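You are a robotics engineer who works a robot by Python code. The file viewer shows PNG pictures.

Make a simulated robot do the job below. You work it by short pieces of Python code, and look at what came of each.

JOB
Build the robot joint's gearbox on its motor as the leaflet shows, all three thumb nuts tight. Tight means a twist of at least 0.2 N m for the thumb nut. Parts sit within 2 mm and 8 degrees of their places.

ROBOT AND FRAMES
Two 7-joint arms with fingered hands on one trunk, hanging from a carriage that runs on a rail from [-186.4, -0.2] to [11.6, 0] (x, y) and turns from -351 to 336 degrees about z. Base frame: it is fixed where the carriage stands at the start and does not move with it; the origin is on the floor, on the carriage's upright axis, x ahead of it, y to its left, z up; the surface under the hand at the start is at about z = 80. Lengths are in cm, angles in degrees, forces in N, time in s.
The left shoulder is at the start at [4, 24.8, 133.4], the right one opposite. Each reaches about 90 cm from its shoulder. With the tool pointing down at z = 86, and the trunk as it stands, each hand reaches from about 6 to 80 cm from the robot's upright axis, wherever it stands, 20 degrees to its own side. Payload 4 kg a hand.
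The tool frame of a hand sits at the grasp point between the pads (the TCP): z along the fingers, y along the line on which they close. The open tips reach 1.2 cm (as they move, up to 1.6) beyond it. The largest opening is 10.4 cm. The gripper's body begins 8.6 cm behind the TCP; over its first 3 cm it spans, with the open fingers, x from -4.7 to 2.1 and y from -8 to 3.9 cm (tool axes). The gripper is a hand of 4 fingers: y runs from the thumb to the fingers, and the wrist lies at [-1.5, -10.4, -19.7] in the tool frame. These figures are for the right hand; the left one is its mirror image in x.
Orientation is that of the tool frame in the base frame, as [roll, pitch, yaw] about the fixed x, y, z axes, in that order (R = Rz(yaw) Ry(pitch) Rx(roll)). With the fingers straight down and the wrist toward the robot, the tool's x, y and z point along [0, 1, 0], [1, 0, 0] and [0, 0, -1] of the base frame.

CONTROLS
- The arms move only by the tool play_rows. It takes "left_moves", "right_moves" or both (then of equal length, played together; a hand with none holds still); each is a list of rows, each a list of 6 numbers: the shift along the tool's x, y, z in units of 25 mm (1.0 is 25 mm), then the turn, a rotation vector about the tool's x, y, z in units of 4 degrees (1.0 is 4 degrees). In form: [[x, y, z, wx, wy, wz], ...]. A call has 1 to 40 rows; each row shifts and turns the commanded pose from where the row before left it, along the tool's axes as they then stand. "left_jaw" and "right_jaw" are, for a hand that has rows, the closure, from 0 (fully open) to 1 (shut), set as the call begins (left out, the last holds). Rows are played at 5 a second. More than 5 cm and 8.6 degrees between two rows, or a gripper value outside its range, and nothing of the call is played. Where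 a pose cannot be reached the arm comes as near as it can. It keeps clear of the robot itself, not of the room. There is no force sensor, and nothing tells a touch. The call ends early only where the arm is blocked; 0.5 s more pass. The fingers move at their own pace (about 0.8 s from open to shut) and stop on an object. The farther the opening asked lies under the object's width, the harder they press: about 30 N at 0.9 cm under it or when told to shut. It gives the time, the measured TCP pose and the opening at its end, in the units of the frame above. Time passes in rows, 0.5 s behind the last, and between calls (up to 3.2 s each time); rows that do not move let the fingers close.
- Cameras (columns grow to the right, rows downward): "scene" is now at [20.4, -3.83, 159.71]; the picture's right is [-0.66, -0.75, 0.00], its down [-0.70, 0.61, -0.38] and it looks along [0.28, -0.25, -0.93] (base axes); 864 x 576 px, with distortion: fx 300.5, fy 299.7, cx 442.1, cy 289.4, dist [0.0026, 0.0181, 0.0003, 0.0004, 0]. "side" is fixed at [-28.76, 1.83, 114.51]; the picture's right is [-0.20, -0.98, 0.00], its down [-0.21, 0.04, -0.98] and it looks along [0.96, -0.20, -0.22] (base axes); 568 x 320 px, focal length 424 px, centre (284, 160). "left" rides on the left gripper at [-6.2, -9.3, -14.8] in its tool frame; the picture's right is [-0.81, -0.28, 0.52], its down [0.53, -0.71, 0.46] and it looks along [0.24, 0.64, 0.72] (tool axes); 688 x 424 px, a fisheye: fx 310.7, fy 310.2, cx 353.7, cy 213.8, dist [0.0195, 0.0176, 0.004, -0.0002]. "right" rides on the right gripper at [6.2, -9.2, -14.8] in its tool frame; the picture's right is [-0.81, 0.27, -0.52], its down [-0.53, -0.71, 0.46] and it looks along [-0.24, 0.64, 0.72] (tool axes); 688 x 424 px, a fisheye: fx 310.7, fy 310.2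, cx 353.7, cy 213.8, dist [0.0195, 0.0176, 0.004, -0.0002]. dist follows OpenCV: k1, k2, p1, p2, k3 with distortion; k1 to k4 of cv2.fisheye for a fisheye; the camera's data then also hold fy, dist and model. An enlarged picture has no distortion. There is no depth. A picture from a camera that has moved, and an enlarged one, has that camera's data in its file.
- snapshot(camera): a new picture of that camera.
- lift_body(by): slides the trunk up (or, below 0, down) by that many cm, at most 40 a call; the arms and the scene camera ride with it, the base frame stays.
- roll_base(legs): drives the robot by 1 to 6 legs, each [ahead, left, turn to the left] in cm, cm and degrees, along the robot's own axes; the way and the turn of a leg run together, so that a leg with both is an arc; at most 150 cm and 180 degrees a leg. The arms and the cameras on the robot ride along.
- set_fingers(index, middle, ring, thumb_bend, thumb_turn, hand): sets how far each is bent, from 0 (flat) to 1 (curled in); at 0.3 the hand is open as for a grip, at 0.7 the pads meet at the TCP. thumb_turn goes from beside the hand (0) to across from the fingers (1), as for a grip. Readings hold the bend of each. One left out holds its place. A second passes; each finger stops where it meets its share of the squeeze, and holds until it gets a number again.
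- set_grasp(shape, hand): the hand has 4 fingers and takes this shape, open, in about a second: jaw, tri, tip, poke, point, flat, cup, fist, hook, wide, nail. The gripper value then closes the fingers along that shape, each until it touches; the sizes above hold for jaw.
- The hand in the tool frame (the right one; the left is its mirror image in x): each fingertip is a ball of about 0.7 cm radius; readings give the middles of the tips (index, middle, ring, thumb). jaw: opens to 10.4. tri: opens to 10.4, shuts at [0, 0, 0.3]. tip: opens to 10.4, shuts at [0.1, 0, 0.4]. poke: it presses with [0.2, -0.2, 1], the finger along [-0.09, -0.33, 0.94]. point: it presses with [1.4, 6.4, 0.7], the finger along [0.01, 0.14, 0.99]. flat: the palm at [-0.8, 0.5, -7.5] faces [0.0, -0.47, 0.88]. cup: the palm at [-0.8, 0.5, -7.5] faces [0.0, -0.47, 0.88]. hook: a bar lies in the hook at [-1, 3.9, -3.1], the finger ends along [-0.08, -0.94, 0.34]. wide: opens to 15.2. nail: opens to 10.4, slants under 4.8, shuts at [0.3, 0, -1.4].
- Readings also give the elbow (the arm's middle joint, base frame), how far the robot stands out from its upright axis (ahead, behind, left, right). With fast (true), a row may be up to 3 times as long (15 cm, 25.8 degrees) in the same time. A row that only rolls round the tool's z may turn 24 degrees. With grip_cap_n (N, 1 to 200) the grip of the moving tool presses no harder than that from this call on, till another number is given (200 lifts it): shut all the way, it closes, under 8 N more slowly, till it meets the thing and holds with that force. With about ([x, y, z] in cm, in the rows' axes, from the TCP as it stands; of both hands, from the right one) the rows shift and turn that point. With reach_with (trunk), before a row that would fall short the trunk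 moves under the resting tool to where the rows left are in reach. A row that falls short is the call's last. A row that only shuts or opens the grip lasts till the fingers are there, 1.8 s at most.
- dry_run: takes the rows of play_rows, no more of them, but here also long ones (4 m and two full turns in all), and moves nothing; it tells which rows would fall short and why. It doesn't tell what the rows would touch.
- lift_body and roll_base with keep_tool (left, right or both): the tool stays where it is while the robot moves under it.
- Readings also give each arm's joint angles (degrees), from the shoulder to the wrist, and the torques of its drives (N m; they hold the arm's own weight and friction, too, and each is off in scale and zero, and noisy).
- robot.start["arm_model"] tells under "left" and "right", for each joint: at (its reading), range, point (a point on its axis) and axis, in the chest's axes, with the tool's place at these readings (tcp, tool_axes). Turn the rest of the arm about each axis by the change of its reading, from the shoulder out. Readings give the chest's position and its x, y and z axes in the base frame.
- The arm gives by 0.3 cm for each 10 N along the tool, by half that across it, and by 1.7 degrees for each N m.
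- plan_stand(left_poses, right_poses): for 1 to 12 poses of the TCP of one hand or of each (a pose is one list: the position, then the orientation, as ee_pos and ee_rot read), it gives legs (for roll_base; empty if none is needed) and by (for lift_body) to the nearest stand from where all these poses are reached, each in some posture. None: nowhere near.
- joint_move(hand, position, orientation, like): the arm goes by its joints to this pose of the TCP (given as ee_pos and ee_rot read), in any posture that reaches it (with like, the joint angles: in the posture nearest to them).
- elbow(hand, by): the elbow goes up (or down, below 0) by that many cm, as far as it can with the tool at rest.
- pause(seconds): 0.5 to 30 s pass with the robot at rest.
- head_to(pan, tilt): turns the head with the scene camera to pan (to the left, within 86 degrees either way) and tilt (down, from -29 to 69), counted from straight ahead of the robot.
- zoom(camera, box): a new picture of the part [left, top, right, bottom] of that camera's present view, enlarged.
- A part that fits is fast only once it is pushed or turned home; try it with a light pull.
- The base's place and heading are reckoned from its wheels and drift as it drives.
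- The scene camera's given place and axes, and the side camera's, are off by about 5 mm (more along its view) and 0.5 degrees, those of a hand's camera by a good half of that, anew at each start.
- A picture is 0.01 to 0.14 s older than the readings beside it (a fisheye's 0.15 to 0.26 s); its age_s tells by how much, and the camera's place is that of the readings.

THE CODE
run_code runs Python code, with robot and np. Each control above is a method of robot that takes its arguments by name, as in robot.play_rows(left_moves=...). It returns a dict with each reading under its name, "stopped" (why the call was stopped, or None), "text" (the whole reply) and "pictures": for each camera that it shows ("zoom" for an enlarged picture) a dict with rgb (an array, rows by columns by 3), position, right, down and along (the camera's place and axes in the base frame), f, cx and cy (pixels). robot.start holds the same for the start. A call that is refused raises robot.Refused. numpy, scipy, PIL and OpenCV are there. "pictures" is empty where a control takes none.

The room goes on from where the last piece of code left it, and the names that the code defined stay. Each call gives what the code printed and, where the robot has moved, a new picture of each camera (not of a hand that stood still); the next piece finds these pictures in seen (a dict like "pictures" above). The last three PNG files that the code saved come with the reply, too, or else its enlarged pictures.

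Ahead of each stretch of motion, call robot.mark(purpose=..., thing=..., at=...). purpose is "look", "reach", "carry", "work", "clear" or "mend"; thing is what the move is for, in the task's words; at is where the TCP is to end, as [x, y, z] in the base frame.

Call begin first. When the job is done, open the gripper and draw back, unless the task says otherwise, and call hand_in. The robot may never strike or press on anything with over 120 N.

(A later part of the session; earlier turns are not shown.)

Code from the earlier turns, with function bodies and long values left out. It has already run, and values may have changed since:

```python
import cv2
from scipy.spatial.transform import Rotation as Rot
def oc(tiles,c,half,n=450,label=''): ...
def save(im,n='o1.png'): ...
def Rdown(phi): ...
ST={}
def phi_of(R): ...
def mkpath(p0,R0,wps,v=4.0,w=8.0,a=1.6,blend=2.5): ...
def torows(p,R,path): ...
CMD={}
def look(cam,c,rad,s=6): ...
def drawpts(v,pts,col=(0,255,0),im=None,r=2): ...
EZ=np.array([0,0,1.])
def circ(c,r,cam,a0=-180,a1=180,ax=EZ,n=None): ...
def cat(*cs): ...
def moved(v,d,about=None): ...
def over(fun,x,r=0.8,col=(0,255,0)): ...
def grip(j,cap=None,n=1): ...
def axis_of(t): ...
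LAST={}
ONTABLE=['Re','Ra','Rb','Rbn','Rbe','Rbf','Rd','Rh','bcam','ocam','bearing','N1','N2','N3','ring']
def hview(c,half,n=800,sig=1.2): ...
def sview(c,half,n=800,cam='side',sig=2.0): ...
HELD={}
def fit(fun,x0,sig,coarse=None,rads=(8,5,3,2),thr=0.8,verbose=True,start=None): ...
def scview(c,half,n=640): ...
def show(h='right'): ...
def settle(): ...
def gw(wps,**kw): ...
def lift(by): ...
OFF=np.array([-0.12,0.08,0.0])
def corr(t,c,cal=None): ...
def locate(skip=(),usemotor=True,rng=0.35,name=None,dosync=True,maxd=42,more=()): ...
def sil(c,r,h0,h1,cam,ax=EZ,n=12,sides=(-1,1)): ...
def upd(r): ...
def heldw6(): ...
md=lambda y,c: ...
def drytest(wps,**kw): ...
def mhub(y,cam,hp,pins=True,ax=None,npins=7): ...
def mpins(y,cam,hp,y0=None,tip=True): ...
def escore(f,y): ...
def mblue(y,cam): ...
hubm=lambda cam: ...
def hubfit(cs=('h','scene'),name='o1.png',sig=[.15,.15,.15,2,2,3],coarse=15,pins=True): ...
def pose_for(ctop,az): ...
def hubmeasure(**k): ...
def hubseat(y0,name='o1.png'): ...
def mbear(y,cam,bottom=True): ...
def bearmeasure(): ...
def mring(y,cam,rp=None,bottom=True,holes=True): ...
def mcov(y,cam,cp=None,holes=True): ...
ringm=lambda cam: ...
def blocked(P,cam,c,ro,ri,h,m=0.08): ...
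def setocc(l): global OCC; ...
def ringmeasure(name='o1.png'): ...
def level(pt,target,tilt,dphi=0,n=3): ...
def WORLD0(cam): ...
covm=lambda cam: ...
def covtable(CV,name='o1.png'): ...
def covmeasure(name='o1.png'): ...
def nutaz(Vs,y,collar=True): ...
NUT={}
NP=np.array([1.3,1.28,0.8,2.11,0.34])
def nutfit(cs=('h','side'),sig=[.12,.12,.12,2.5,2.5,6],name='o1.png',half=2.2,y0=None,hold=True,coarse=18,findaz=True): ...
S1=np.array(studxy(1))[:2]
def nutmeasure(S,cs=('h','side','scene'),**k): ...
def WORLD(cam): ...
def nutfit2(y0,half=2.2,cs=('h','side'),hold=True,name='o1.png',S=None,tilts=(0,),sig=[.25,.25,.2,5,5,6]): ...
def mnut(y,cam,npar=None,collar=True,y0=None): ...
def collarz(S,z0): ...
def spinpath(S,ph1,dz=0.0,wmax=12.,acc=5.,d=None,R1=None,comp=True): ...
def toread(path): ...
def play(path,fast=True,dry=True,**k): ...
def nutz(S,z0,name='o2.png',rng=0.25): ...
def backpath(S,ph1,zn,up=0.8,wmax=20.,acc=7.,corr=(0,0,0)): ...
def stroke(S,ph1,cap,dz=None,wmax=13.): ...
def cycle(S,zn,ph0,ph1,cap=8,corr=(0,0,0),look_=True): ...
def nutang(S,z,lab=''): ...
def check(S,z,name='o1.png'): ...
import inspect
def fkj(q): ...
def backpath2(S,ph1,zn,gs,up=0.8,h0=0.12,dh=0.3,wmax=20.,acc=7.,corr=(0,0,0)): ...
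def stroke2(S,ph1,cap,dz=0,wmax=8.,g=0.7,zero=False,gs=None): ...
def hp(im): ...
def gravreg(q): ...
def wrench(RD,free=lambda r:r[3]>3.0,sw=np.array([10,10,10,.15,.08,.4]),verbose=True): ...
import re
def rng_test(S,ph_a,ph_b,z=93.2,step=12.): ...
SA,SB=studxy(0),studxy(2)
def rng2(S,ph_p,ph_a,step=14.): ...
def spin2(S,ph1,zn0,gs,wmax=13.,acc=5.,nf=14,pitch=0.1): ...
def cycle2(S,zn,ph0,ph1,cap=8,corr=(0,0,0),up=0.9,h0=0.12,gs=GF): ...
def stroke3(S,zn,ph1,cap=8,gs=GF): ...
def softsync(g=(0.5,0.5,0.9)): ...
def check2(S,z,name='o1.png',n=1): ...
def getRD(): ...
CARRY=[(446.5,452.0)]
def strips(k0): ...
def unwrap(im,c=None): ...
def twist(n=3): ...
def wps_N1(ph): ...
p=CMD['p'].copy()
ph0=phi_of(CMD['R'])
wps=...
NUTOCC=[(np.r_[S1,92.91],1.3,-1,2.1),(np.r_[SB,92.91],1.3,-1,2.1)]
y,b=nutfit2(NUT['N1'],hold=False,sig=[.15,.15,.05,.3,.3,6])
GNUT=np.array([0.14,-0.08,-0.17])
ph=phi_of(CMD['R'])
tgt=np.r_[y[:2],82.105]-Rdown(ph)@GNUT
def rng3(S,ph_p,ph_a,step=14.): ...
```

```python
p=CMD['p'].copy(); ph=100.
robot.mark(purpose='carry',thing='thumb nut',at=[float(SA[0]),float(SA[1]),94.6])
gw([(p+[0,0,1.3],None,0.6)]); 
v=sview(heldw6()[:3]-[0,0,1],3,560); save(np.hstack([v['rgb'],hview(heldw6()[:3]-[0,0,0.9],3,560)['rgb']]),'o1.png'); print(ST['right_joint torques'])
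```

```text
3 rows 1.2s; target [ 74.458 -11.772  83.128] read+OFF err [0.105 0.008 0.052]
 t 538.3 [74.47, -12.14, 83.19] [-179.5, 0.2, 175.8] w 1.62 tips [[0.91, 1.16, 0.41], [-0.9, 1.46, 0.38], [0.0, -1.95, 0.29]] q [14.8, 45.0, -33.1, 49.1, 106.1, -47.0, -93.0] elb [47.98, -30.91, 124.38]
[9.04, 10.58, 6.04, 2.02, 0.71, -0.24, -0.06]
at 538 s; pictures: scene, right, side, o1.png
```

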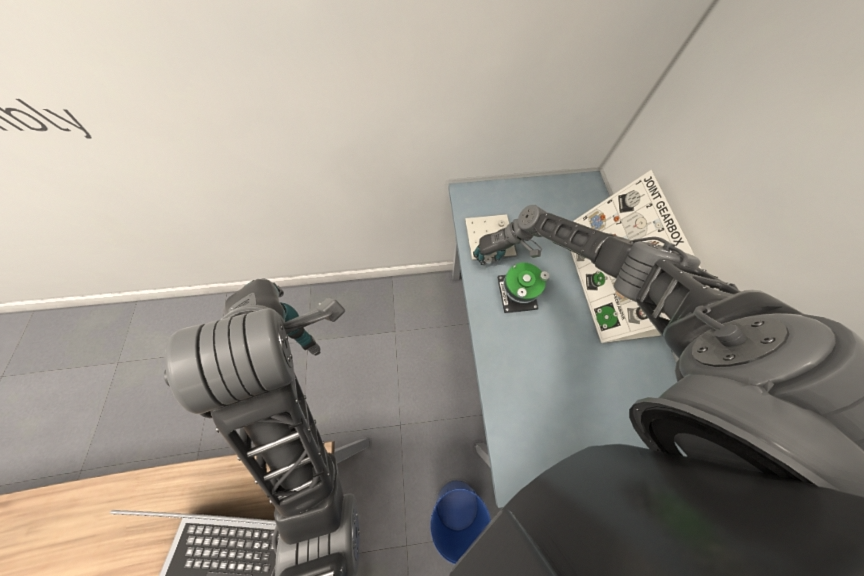

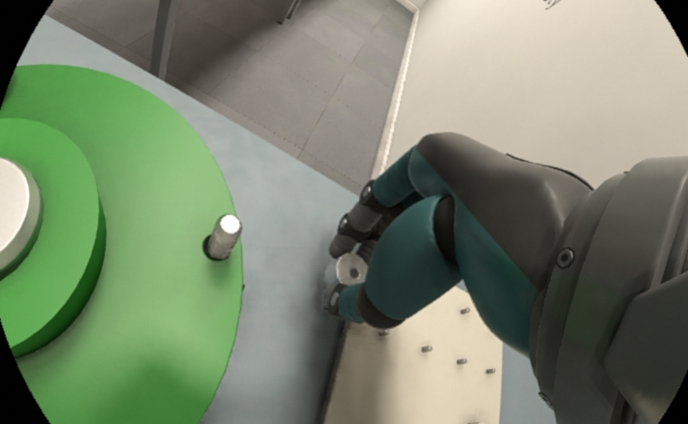

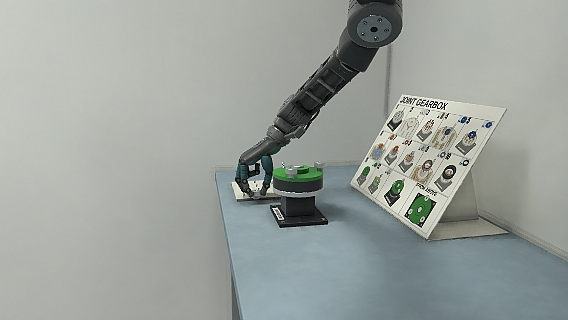

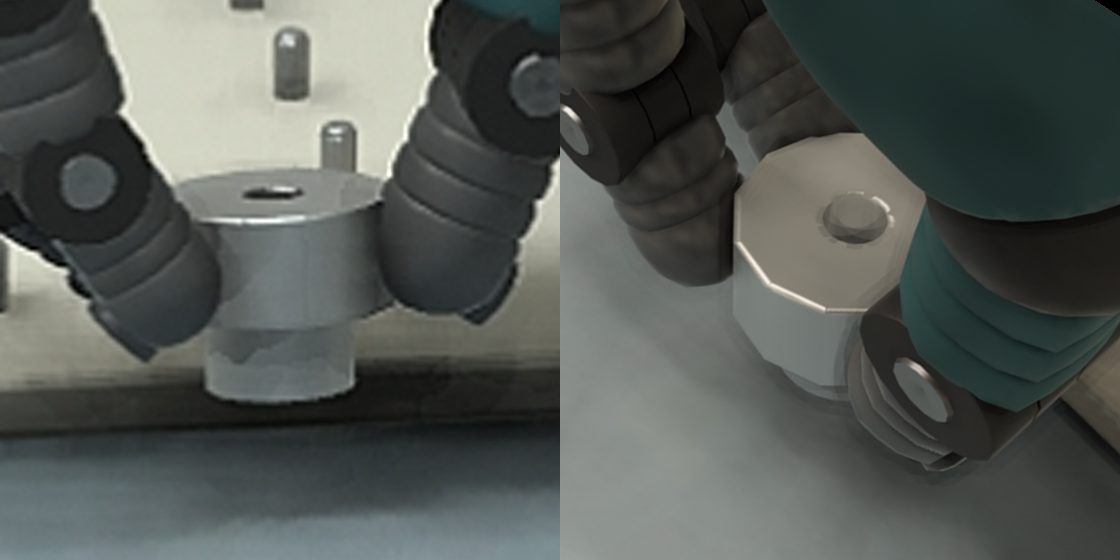

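```python
HELD['c']=np.array([-0.2,-0.2,-0.2]); HELD['ax']=np.array([0,0,-1.])
pt,Rt=pose_for(np.r_[SA,92.2+0.45+2.11],HELD['az']+ph); p=CMD['p'].copy()
robot.mark(purpose='carry',thing='thumb nut',at=list(map(float,pt)))
wps=[(np.r_[p[:2],95.9],None,3.5,2.5),(np.r_[pt[:2],95.6],Rt,2.5,0.8),(pt,Rt,0.6)]
t0=ST['clock']; gw(wps); settle(); CARRY.append((538.0,ST['clock']))
setocc(NUTOCC+[(heldw6()[:3],1.3,-1,2.1)]); locate(name='o2.png'); y,b=nutfit2(heldw6(),S=SA,sig=[.25,.25,.2,3,3,6])
```

```text
11 rows 2.7s; target [ 67.175 -17.391  94.56 ] read+OFF err [ 0.146  0.013 -0.141]
 t 541.0 [67.25, -17.81, 94.43] [179.9, -0.3, -170.4] w 0.0 tips [[0.78, 0.33, 0.37], [-0.92, 0.26, 0.25], [0.0, -0.42, 0.15]] q [-10.1, 72.7, -26.0, 84.9, 121.0, -45.4, -94.1] elb [46.66, -42.68, 135.8]
['motor'] fit [ 0.068  0.435  0.039  0.087 -0.066 -0.001] sd [0.01  0.014 0.013 0.075 0.097 0.149] 242/286
sync: world TCP [ 67.338 -17.375  94.449] phi 99.60 tilt [0.234 0.263] minus planned [ 0.163  0.016 -0.111]
[(17941, [67.32, -17.72, 94.67, -2.55, -1.54, 8.23]), (17668, [67.38, -17.81, 94.67, 2.6, -0.76, 14.94]), (16139, [67.31, -17.69, 94.61, 1.37, 0.99, 12.75])]
in tool [ 0.073 -0.335 -0.225] [ 0.023  0.053 -0.998] az -91.4
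collar bottom [ 67.38  -17.812  92.566] offset [-0.027 -0.259] top offset [-0.083 -0.165] tilt [-2.547 -1.536]
at 542 s; pictures: scene, right, side, o2.png, o1.png
```

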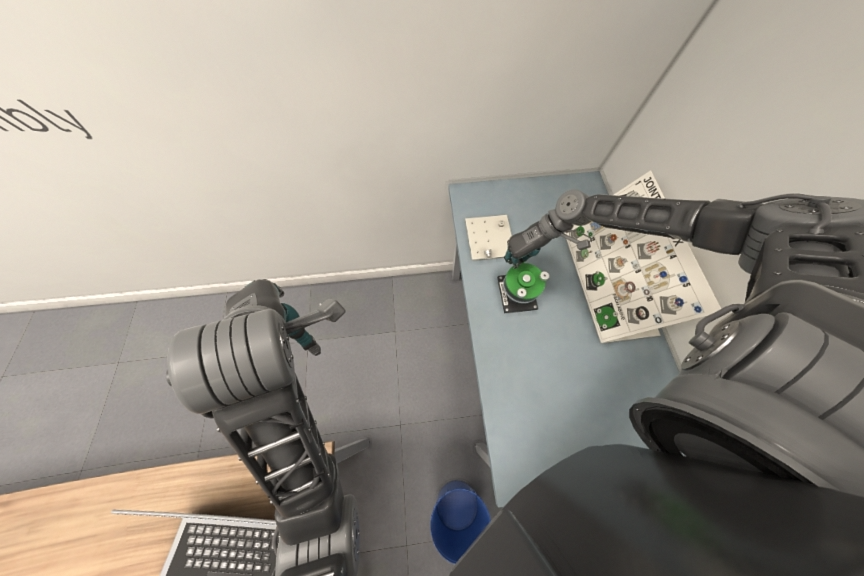

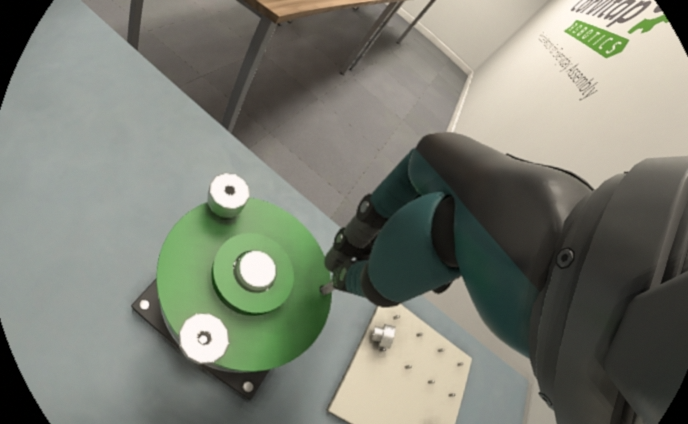

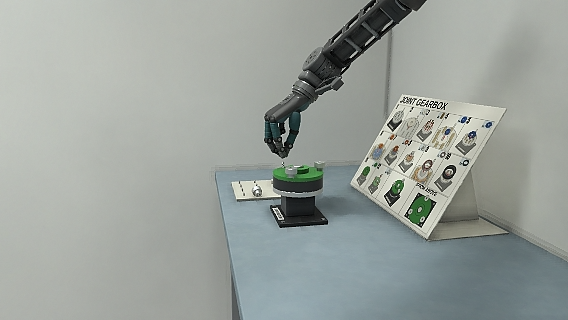

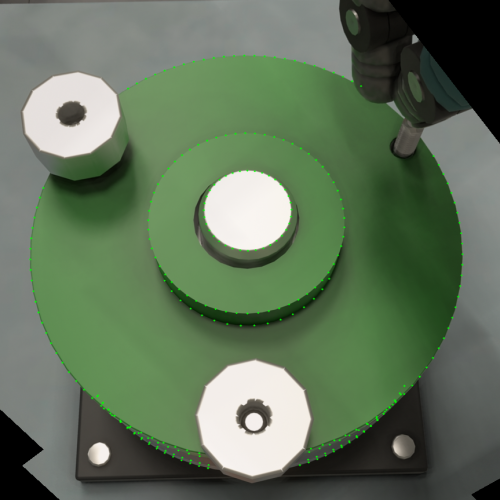

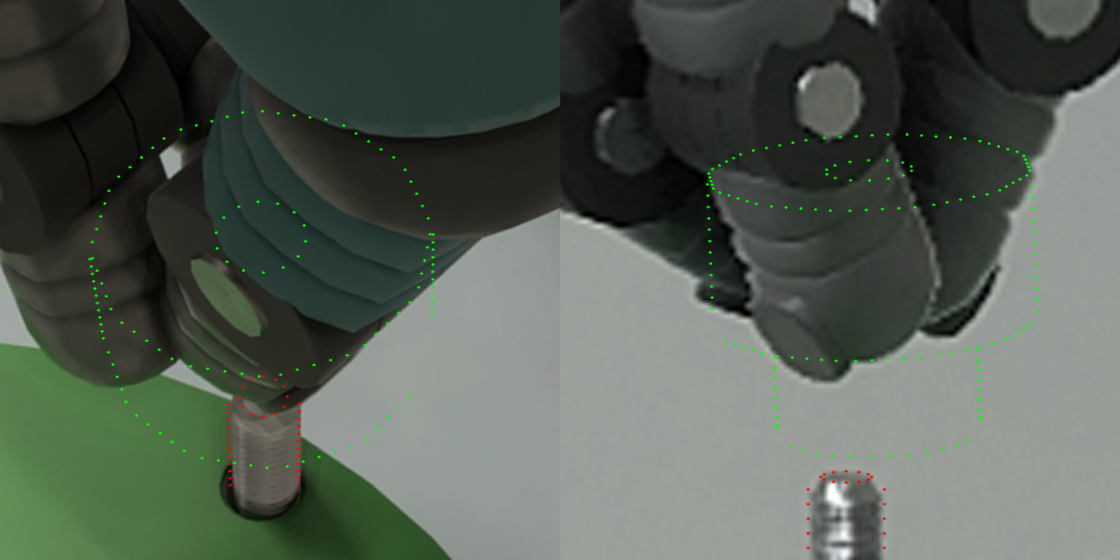

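```python
CARRY[-1]=(538.0,538.4)
t=corr(robot.snapshot(camera='right')['pictures']['right'],'right')
z1=robot.zoom(camera='right',box=[345,300,425,372])['pictures']['zoom']; z2=robot.zoom(camera='side',box=[236,172,282,206])['pictures']['zoom']; z3=robot.zoom(camera='scene',box=[462,225,522,270])['pictures']['zoom']
save(np.hstack([cv2.resize(z['rgb'],(int(z['rgb'].shape[1]*520/z['rgb'].shape[0]),520),interpolation=cv2.INTER_CUBIC) for z in (z1,z2,z3)]),'o1.png')
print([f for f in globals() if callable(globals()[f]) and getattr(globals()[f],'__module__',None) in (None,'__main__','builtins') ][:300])
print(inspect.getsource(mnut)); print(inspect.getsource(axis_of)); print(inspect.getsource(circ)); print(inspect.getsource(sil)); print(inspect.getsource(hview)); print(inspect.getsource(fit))
```

```text
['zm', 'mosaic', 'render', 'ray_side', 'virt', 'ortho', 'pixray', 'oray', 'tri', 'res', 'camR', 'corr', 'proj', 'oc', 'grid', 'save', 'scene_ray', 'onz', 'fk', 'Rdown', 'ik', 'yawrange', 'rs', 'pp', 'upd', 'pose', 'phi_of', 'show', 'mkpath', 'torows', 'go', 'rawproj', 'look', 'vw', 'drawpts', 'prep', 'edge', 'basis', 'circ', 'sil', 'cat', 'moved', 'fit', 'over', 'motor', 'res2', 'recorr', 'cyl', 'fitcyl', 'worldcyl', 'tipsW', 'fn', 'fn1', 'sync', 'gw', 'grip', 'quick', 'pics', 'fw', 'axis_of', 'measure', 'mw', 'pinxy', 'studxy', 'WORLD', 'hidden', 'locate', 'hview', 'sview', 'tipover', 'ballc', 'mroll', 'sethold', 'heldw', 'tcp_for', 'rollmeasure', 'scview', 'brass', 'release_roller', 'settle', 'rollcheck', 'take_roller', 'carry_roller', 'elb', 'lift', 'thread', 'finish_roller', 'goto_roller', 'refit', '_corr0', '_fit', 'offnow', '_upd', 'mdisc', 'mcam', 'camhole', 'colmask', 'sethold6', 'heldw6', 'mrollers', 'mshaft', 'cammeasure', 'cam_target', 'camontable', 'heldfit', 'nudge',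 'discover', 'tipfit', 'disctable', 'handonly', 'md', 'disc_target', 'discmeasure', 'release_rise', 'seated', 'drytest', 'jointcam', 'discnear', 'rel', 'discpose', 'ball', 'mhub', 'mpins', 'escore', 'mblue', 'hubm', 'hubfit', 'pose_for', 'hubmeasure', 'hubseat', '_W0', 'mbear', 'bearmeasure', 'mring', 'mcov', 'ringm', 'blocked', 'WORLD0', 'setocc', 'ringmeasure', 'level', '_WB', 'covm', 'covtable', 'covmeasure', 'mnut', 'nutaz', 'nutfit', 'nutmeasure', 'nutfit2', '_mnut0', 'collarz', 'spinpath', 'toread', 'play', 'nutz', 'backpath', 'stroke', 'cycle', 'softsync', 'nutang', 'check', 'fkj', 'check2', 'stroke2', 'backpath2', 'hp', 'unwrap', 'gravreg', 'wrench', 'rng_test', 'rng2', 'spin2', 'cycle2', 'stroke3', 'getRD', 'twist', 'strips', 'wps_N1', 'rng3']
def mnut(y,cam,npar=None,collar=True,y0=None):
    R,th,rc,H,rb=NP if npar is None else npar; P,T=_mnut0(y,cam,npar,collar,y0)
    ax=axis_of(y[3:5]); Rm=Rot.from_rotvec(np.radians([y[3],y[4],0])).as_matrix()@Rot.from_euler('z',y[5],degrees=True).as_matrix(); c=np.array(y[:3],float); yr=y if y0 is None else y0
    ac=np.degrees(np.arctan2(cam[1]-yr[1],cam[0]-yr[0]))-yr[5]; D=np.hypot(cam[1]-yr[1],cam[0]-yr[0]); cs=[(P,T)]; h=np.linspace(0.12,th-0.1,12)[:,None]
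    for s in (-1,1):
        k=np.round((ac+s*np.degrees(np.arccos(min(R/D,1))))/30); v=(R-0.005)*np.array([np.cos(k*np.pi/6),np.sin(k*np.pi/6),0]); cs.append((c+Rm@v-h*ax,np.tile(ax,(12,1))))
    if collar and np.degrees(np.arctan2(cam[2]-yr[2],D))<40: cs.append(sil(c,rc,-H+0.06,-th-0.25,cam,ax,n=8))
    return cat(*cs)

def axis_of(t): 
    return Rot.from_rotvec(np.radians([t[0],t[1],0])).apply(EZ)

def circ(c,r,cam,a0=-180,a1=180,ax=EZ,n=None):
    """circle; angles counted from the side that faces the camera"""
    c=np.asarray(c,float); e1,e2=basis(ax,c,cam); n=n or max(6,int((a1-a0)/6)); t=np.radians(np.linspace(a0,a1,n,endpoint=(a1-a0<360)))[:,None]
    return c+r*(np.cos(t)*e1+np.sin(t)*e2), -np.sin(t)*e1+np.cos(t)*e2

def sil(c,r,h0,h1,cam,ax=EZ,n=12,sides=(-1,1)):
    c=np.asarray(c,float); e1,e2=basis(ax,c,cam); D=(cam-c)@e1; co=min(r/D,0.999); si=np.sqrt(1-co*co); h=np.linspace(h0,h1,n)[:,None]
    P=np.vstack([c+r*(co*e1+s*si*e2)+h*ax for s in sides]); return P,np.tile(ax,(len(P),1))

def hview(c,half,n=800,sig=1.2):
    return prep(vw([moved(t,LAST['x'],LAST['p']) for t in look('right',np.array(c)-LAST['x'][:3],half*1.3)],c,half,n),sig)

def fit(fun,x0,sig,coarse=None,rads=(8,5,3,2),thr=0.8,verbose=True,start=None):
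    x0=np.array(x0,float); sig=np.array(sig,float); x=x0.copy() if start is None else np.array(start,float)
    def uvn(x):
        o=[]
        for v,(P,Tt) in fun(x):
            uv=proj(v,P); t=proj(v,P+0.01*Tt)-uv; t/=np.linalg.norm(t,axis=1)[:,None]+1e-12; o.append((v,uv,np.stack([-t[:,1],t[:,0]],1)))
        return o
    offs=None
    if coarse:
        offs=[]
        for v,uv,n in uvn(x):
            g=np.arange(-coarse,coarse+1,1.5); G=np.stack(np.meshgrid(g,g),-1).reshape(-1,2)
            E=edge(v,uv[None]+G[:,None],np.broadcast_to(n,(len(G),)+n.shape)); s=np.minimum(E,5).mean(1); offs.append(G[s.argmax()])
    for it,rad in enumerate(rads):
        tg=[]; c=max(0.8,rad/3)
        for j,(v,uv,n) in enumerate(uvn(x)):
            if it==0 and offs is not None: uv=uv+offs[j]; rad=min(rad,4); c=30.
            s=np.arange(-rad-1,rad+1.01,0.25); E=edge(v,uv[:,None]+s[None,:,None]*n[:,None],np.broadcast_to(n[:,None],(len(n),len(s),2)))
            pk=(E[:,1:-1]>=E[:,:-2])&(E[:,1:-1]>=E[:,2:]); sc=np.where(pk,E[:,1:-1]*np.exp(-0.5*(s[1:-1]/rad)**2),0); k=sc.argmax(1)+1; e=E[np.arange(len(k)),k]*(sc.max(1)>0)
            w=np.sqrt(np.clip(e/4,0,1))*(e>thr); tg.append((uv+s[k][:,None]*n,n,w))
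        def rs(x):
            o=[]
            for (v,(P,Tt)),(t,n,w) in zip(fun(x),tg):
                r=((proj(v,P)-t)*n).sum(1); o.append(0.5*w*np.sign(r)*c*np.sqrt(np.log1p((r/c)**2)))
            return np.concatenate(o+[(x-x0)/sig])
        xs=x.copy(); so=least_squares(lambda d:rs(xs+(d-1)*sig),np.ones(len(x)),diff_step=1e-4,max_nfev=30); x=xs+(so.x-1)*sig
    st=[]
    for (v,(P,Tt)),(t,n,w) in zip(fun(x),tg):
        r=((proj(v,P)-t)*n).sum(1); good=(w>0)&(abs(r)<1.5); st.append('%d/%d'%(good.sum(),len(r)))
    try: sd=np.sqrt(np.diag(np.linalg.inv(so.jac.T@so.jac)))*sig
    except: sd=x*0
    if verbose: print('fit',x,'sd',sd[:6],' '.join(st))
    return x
at 542 s; pictures: none, as the robot has not moved
```

```python
im=np.hstack([cv2.resize(z['rgb'],(int(z['rgb'].shape[1]*520/z['rgb'].shape[0]),520),interpolation=cv2.INTER_CUBIC) for z in (z1,z2,z3)]); print(im.shape); save(im,'o3.png')
```

```text
(520, 2223, 3)
at 542 s; pictures: none, as the robot has not moved
```

View o3.png

```text
The path o3.png is not an absolute path, it should start with `/`. Maybe you meant /o3.png?
```

```python
import os; print(os.getcwd(),[ (f,os.path.getsize(f)) for f in os.listdir('.') if f.endswith('.png')])
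for i,z in enumerate((z1,z2,z3)): save(z['rgb'],'o%d.png'%(i+1)); print(z['rgb'].shape)
```

```text
/workdir/runs/start0 [('o3.png', 1107346), ('leaf.png', 2241214), ('o1.png', 1107346), ('o2.png', 213334)]
(688, 688, 3)
(320, 568, 3)
(576, 864, 3)
at 542 s; pictures: o1.png, o2.png, o3.png
```

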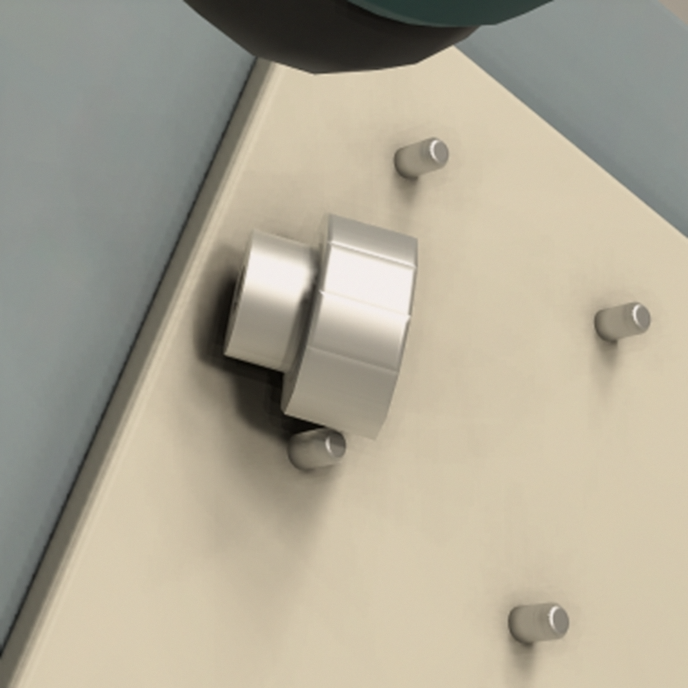

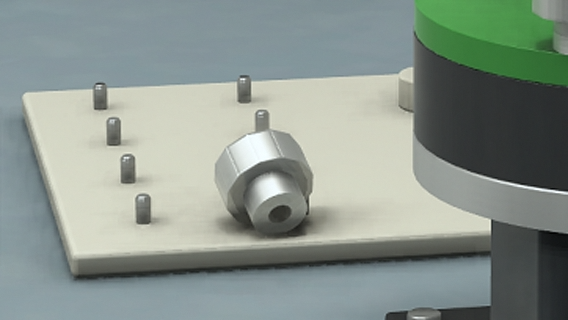

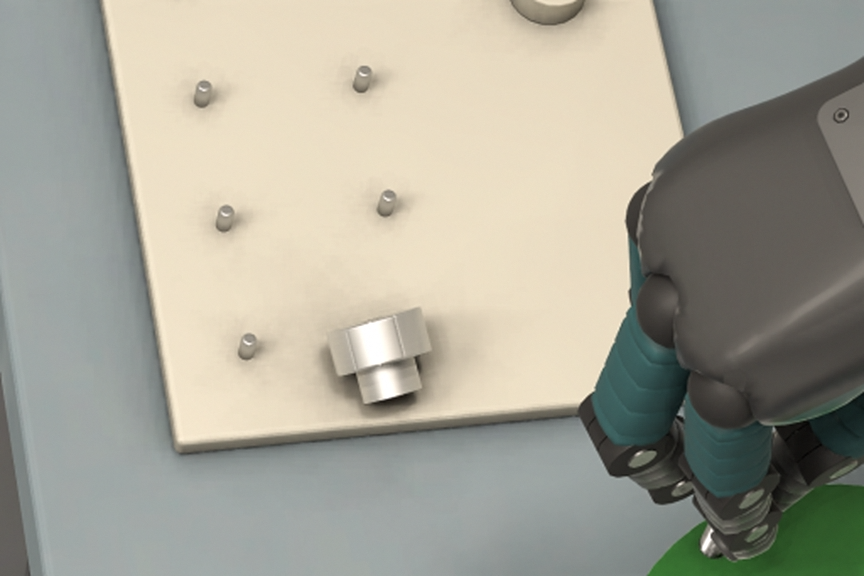

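```python
def Rlie(y):
    # nut frame: z = from collar to head; y[3]= azimuth of that axis, y[4]= its elevation, y[5]= roll
    return Rot.from_euler('z',y[3],degrees=True).as_matrix()@Rot.from_euler('y',90-y[4],degrees=True).as_matrix()@Rot.from_euler('z',y[5],degrees=True).as_matrix()
def mgen(c,Rm,cam,cv=None,Rv=None):
    """edges of the nut; c = middle of the head; visibility from the pose (cv,Rv)"""
    R,th,rc,H,rb=NP; cv=c if cv is None else cv; Rv=Rm if Rv is None else Rv; cl=Rv.T@(cam-cv); s=np.linspace(0.1,0.9,7)[:,None]; P=[];T=[]
    V=lambda k,h:np.array([1.29*np.cos(k*np.pi/6),1.29*np.sin(k*np.pi/6),h]); fv=lambda k:np.array([np.cos((k+.5)*np.pi/6),np.sin((k+.5)*np.pi/6),0])@cl>1.25
    top=cl[2]>th/2; bot=cl[2]<-th/2
    def add(a,b): P.append(a+(b-a)*s); T.append(np.tile((b-a)/np.linalg.norm(b-a),(len(s),1)))
    for k in range(12):
        if fv(k) or top: add(V(k,th/2-0.01),V(k+1,th/2-0.01))
        if fv(k) or bot: add(V(k,-th/2+0.01),V(k+1,-th/2+0.01))
        if fv(k) or fv(k-1): add(V(k,-th/2),V(k,th/2))
    a0=np.arctan2(cl[1],cl[0]); t=a0+np.radians(np.linspace(-180,180,36,endpoint=False) if cl[2]<-H else np.linspace(-85,85,18)); zc=th/2-H+0.01
    for r_ in ([rc-0.01,rb+0.02] if cl[2]<-H else [rc-0.01]):
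        P.append(np.c_[r_*np.cos(t),r_*np.sin(t),np.full(len(t),zc)]); T.append(np.c_[-np.sin(t),np.cos(t),0*t])
    for sg in (-1,1):
        a=a0+sg*np.pi/2; v=np.array([rc*np.cos(a),rc*np.sin(a),0]); add(v+[0,0,zc],v+[0,0,-th/2-0.15])
    P=np.vstack(P); T=np.vstack(T); return c+P@Rm.T,T@Rm.T
c0=np.array([79.3,-12.7,82.0]); Vs=[hview(c0,2.8,620),sview(c0,2.8,620),scview(c0,2.8,620)]
best=[]
for az in (-12,-4,4,12):
    y0=np.r_[c0,az,0,15.]; f=lambda y:[(v,mgen(y[:3],Rlie(y),v['position'],y0[:3],Rlie(y0))) for v in Vs]
    y=fit(f,y0,[.5,.5,.2,8,8,8],coarse=50,rads=(10,8,6,4,3,2),thr=0.5,verbose=False); best.append((escore(f,y),y))
best.sort(key=lambda r:-r[0]); print([(int(a),b.round(2)) for a,b in best]); y0=best[0][1].copy(); f=lambda y:[(v,mgen(y[:3],Rlie(y),v['position'],y0[:3],Rlie(y0))) for v in Vs]
YL=fit(f,y0,[.3,.3,.2,8,8,8],rads=(6,4,3,2),thr=0.5); save(np.hstack(over(f,YL)),'o1.png')
c=np.array([83,-15,80.75]); tiles=[moved(t,LAST['x'],LAST['p']) for t in look('right',c-LAST['x'][:3],11)]; save(oc(tiles,c,11,880,'centre 83,-15 z80.75'),'o2.png')
```

```text
[(114261, array([ 78.97, -12.72,  81.81,   3.02,   1.01,  16.23])), (107190, array([ 78.88, -12.74,  82.  ,  -2.57,  -1.18,  12.77])), (106969, array([ 78.9 , -12.73,  81.84,   7.64,  -0.14,  13.71])), (101238, array([ 79.19, -12.84,  81.73,  -7.07,   3.75,  10.67]))]
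fit [ 78.957 -12.717  81.813   3.436   2.162  15.886] sd [0.005 0.004 0.006 0.241 0.244 0.41 ] 52/261 68/247 20/261
at 542 s; pictures: o1.png, o2.png
```

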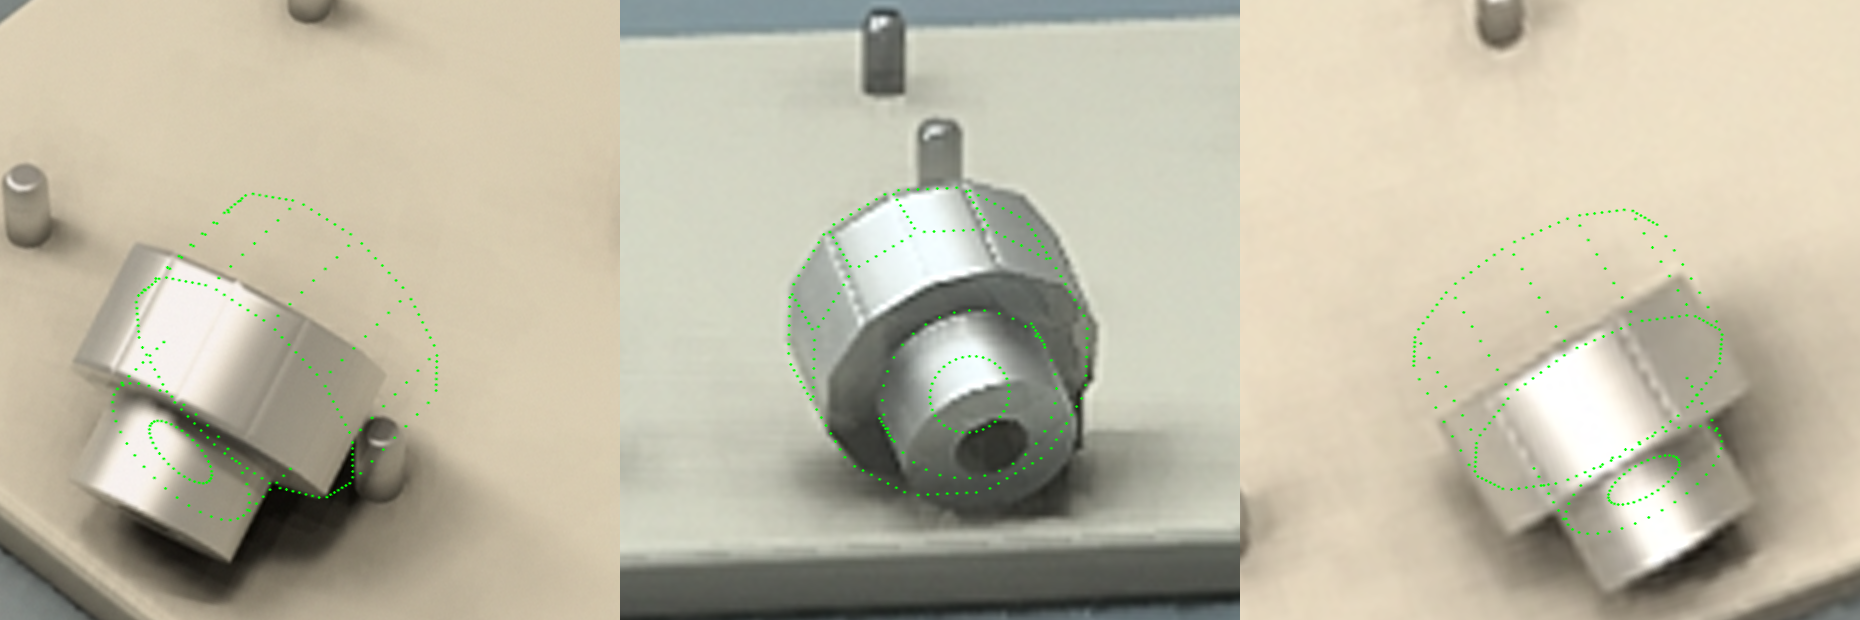

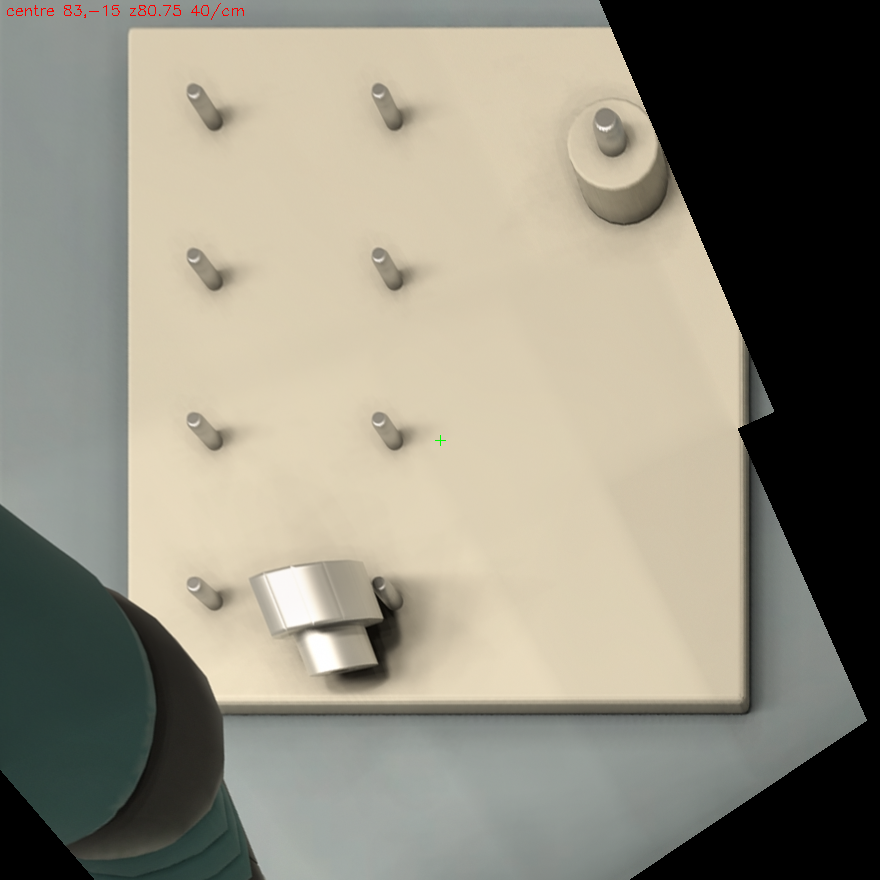

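```python
best=[]
for az in (-2,6):
  for roll in (0,10,20):
    y0=np.r_[78.25,-12.8,82.0,az,28,roll]; f=lambda y:[(v,mgen(y[:3],Rlie(y),v['position'],y0[:3],Rlie(y0))) for v in Vs]
    y=fit(f,y0,[.5,.5,.3,8,8,8],coarse=36,rads=(10,8,6,4,3,2),thr=0.5,verbose=False); best.append((escore(f,y),y))
best.sort(key=lambda r:-r[0]); print([(int(a),b.round(2)) for a,b in best]); y0=best[0][1].copy(); f=lambda y:[(v,mgen(y[:3],Rlie(y),v['position'],y0[:3],Rlie(y0))) for v in Vs]
YL=fit(f,y0,[.3,.3,.2,8,8,8],rads=(6,4,3,2),thr=0.5); save(np.hstack(over(f,YL)),'o1.png')
```

```text
[(171905, array([ 78.19, -12.66,  82.14,  11.79,  26.67,   9.69])), (165084, array([ 78.26, -12.69,  82.09,  10.53,  27.83,  24.41])), (157746, array([ 78.27, -12.68,  82.09,   9.79,  27.55,   5.88])), (79960, array([ 78.09, -12.84,  82.18,   1.09,  26.94,   2.87])), (75716, array([ 78.08, -12.95,  82.18,  -0.94,  26.88,  20.9 ])), (70973, array([ 78.09, -12.98,  82.2 ,  -2.25,  28.19,  17.11]))]
fit [ 78.187 -12.654  82.137  11.774  26.653   9.799] sd [0.003 0.003 0.004 0.142 0.129 0.248] 139/261 139/261 73/207
at 542 s; pictures: o1.png
```

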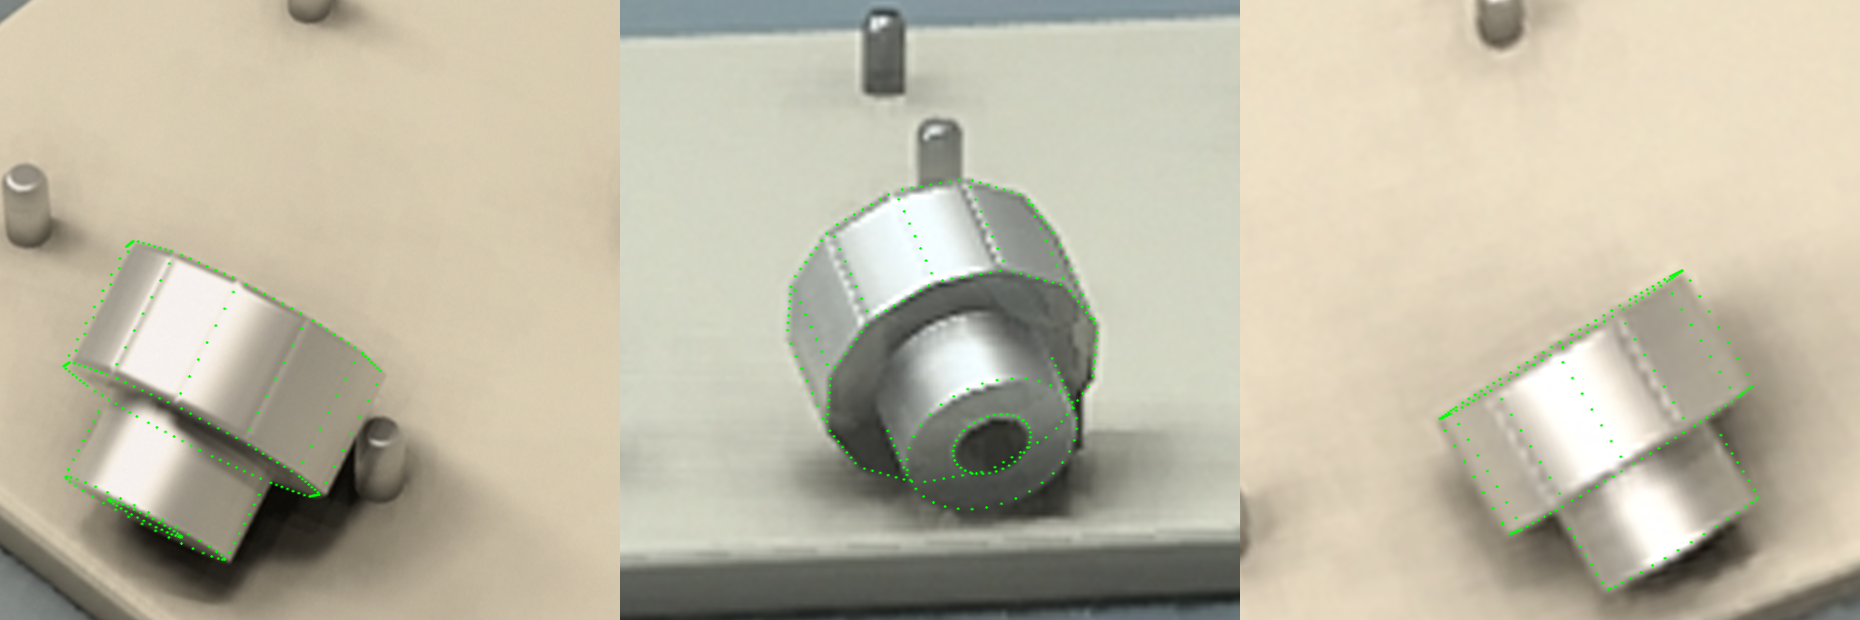

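```python
RN=Rlie(YL); axN=RN[:,2]; nrm=RN@np.array([np.cos(np.radians(75)),np.sin(np.radians(75)),0]); print('axis',axN,'flat normal',nrm)
ty=nrm; tz=-EZ-(-EZ@ty)*ty; tz/=np.linalg.norm(tz); RP=np.c_[np.cross(ty,tz),ty,tz]; print(RP,phi_of(RP))
PIN=np.array([0.05,0,0.37]); cp=YL[:3]-0.1*axN; pP=cp-RP@PIN; print('TCP',pP,'axis in tool',RP.T@axN)
def place_pose(az,ctool,atool,ctr):
    """tool pose with the nut's axis upright, the head's middle at ctr, the fingers pointing to azimuth az"""
    a=np.array(atool)/np.linalg.norm(atool); f=EZ-(EZ@a)*a; f/=np.linalg.norm(f); B=np.c_[f,np.cross(a,f),a]; R=Rot.from_euler('z',az,degrees=True).as_matrix()@B.T
    return np.array(ctr)-R@ctool,R
ct=RP.T@(YL[:3]-pP); at_=RP.T@axN
eul=lambda R:list(map(float,Rot.from_matrix(R).as_euler('xyz',degrees=True)))
p=CMD['p'].copy()
for az in (10,-20,40):
    pS,RS=place_pose(az,ct,at_,np.r_[SA,92.2+0.45+1.495])
    wps=[(np.r_[pP[:2],94.5],RP,4,3),(pP,RP,3,0.1),(np.r_[pP[:2],95],RP,3,3),(pS+[0,0,1],RS,3,0.5),(pS-[0,0,1.3],RS,1)]
    print(az,end=' '); drytest(wps)
print(robot.plan_stand(right_poses=[list(map(float,pP-OFF))+eul(RP)])['text'])
```

```text
axis [0.875 0.182 0.449] flat normal [-0.163  0.983 -0.081]
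[[-0.986 -0.163  0.013]
 [-0.164  0.983 -0.08 ]
 [ 0.    -0.081 -0.997]] 99.4355321809772
TCP [ 78.144 -12.635  82.46 ] axis in tool [-0.893  0.    -0.45 ]
10 24 right hand would fall short: row 7 (row 7: the arm is stretched; short by 0.4 cm and 0.0 degrees; another posture of the arm reaches the last pose; with reach_with the robot looks for a place from which the rows are in reach)

-20 24 every row is in reach

40 25 right hand would fall short: row 23, 24, 25 (row 23: joint 7 at its end (1 is at the shoulder); short by 0.5 cm and 3.0 degrees; another posture of the arm reaches the last pose; with reach_with the robot looks for a place from which the rows are in reach)

legs: []
by: -30.0
at 542 s; pictures: scene, side
```

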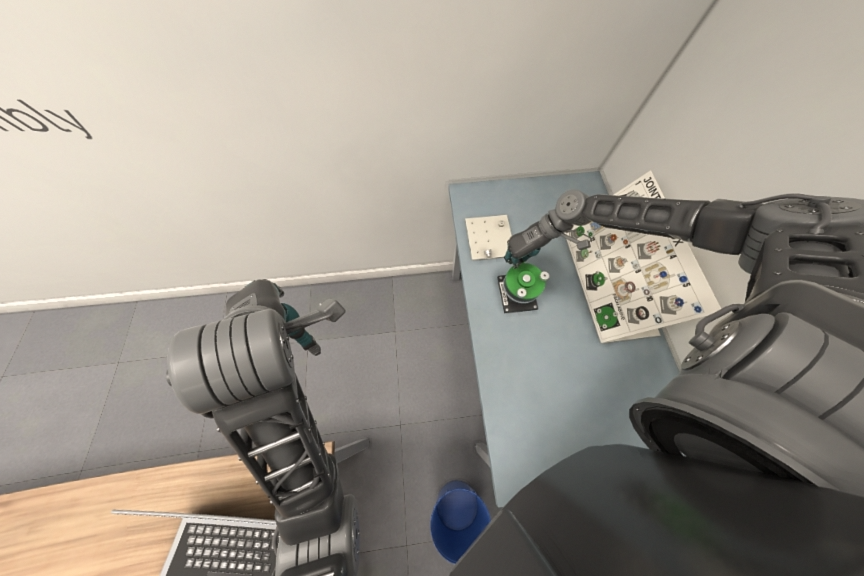

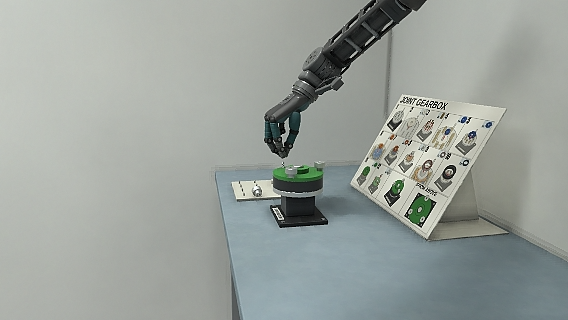

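```python
robot.mark(purpose='mend',thing='thumb nut',at=list(map(float,pP+[0,0,2.6])))
upd(robot.set_grasp(shape='tip',hand='right')); show(); print(ST['right_fingertips'])
p=CMD['p'].copy()
gw([(np.r_[(p[:2]+pP[:2])/2,95.0],RP,3,3),(np.r_[pP[:2],92.1],RP,3)],jaw=1-3.8/10.4,cap=10)
lift(-7); settle(); print(ST['right_fingertips'])
setocc(NUTOCC); locate(name='o2.png')
def fitgen(c,Rm,cs=('h','side'),sig=[.2,.2,.2,4,4,4],half=2.6,coarse=24,name='o1.png',S=None):
    c=np.array(c,float); cc=c-0.45*Rm[:,2]; Vs=[hview(cc,half,600) if k=='h' else (sview(cc,half,600) if k=='side' else scview(cc,half,600)) for k in cs]
    Rof=lambda y:Rot.from_rotvec(np.radians(y[3:6])).as_matrix()@Rm; res=[]
    for co in (None,coarse):
        y0=np.r_[c,0,0,0]; f=lambda y:[(v,mgen(y[:3],Rof(y),v['position'],c,Rm)) for v in Vs]
        y=fit(f,y0,sig,coarse=co,rads=(12,10,8,6,4,3,2),thr=0.5,verbose=False); res.append((escore(f,y),y))
    res.sort(key=lambda r:-r[0]); y1=res[0][1]; f=lambda y:[(v,mgen(y[:3],Rof(y),v['position'],y1[:3],Rof(y1))) for v in Vs]
    y=fit(f,np.r_[c,0,0,0],sig,rads=(5,4,3,2),thr=0.5,start=y1); ims=over(f,y)
    if S is not None:
        for v,im in zip(Vs,ims): drawpts(v,cat(sil(np.r_[S,90.8],0.3,0,1.3,v['position']),circ(np.r_[S,92.2],0.2,v['position'],n=12))[0],(255,0,0),im,0.8)
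    if name: save(np.hstack(ims),name)
    print([int(r[0]) for r in res],'in tool',CMD['R'].T@(y[:3]-CMD['p']),'axis in tool',CMD['R'].T@Rof(y)[:,2],'axis',Rof(y)[:,2]); return y[:3],Rof(y)
cN,RN2=fitgen(YL[:3],RN)
```

```text
t 542.4 [67.27, -17.8, 94.42] [179.8, -0.3, -170.4] w 9.57 tips [[0.16, 5.53, 0.48], [-0.92, -0.33, -4.67], [-0.01, -5.67, 0.31]] q [-10.0, 72.7, -26.1, 84.8, 121.0, -45.4, -94.0] elb [46.66, -42.68, 135.8]
[[0.16, 5.53, 0.48], [-0.92, -0.33, -4.67], [-2.46, -0.67, -5.6], [-0.01, -5.67, 0.31]]
6 rows 1.7s; target [ 78.144 -12.635  92.1  ] read+OFF err [-0.162 -0.023  0.144]
 t 544.1 [77.91, -13.09, 92.26] [-175.2, 0.0, -170.3] w 3.81 tips [[0.15, 2.39, 0.38], [-0.92, -0.33, -4.67], [-0.02, -2.57, 0.14]] q [21.9, 52.4, -34.8, 56.2, 99.3, -61.5, -90.6] elb [51.53, -32.4, 128.42]
 t 545.6 [77.89, -13.1, 85.24] [-175.4, 0.0, -170.4] w 3.63 tips [[0.0, 2.64, 0.38], [-0.92, -0.33, -4.67], [-0.04, -2.68, 0.25]] q [22.4, 53.1, -36.4, 56.5, 100.5, -60.9, -90.5] elb [51.42, -32.72, 121.6]
 chest [11.35, -0.03, 139.93] read+OFF err [-0.182 -0.034  0.124]
[[0.0, 2.64, 0.38], [-0.92, -0.33, -4.67], [-2.47, -0.78, -5.48], [-0.04, -2.68, 0.25]]
['motor'] fit [ 0.149  0.51  -0.134  0.137  0.139 -0.038] sd [0.017 0.032 0.02  0.072 0.063 0.119] 238/347
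sync: world TCP [ 78.039 -12.59   85.086] phi 99.57 tilt [-4.498 -0.643] minus planned [-0.104  0.045 -0.014]
fit [ 78.182 -12.66   82.131   0.333   0.069  -0.432] sd [0.004 0.003 0.004 0.232 0.163 0.214] 98/193 143/261
[90868, 90798] in tool [-0.135  0.142  2.954] axis in tool [-0.893 -0.011 -0.451] axis [0.877 0.173 0.449]
at 546 s; pictures: scene, right, left, side, o2.png, o1.png
```

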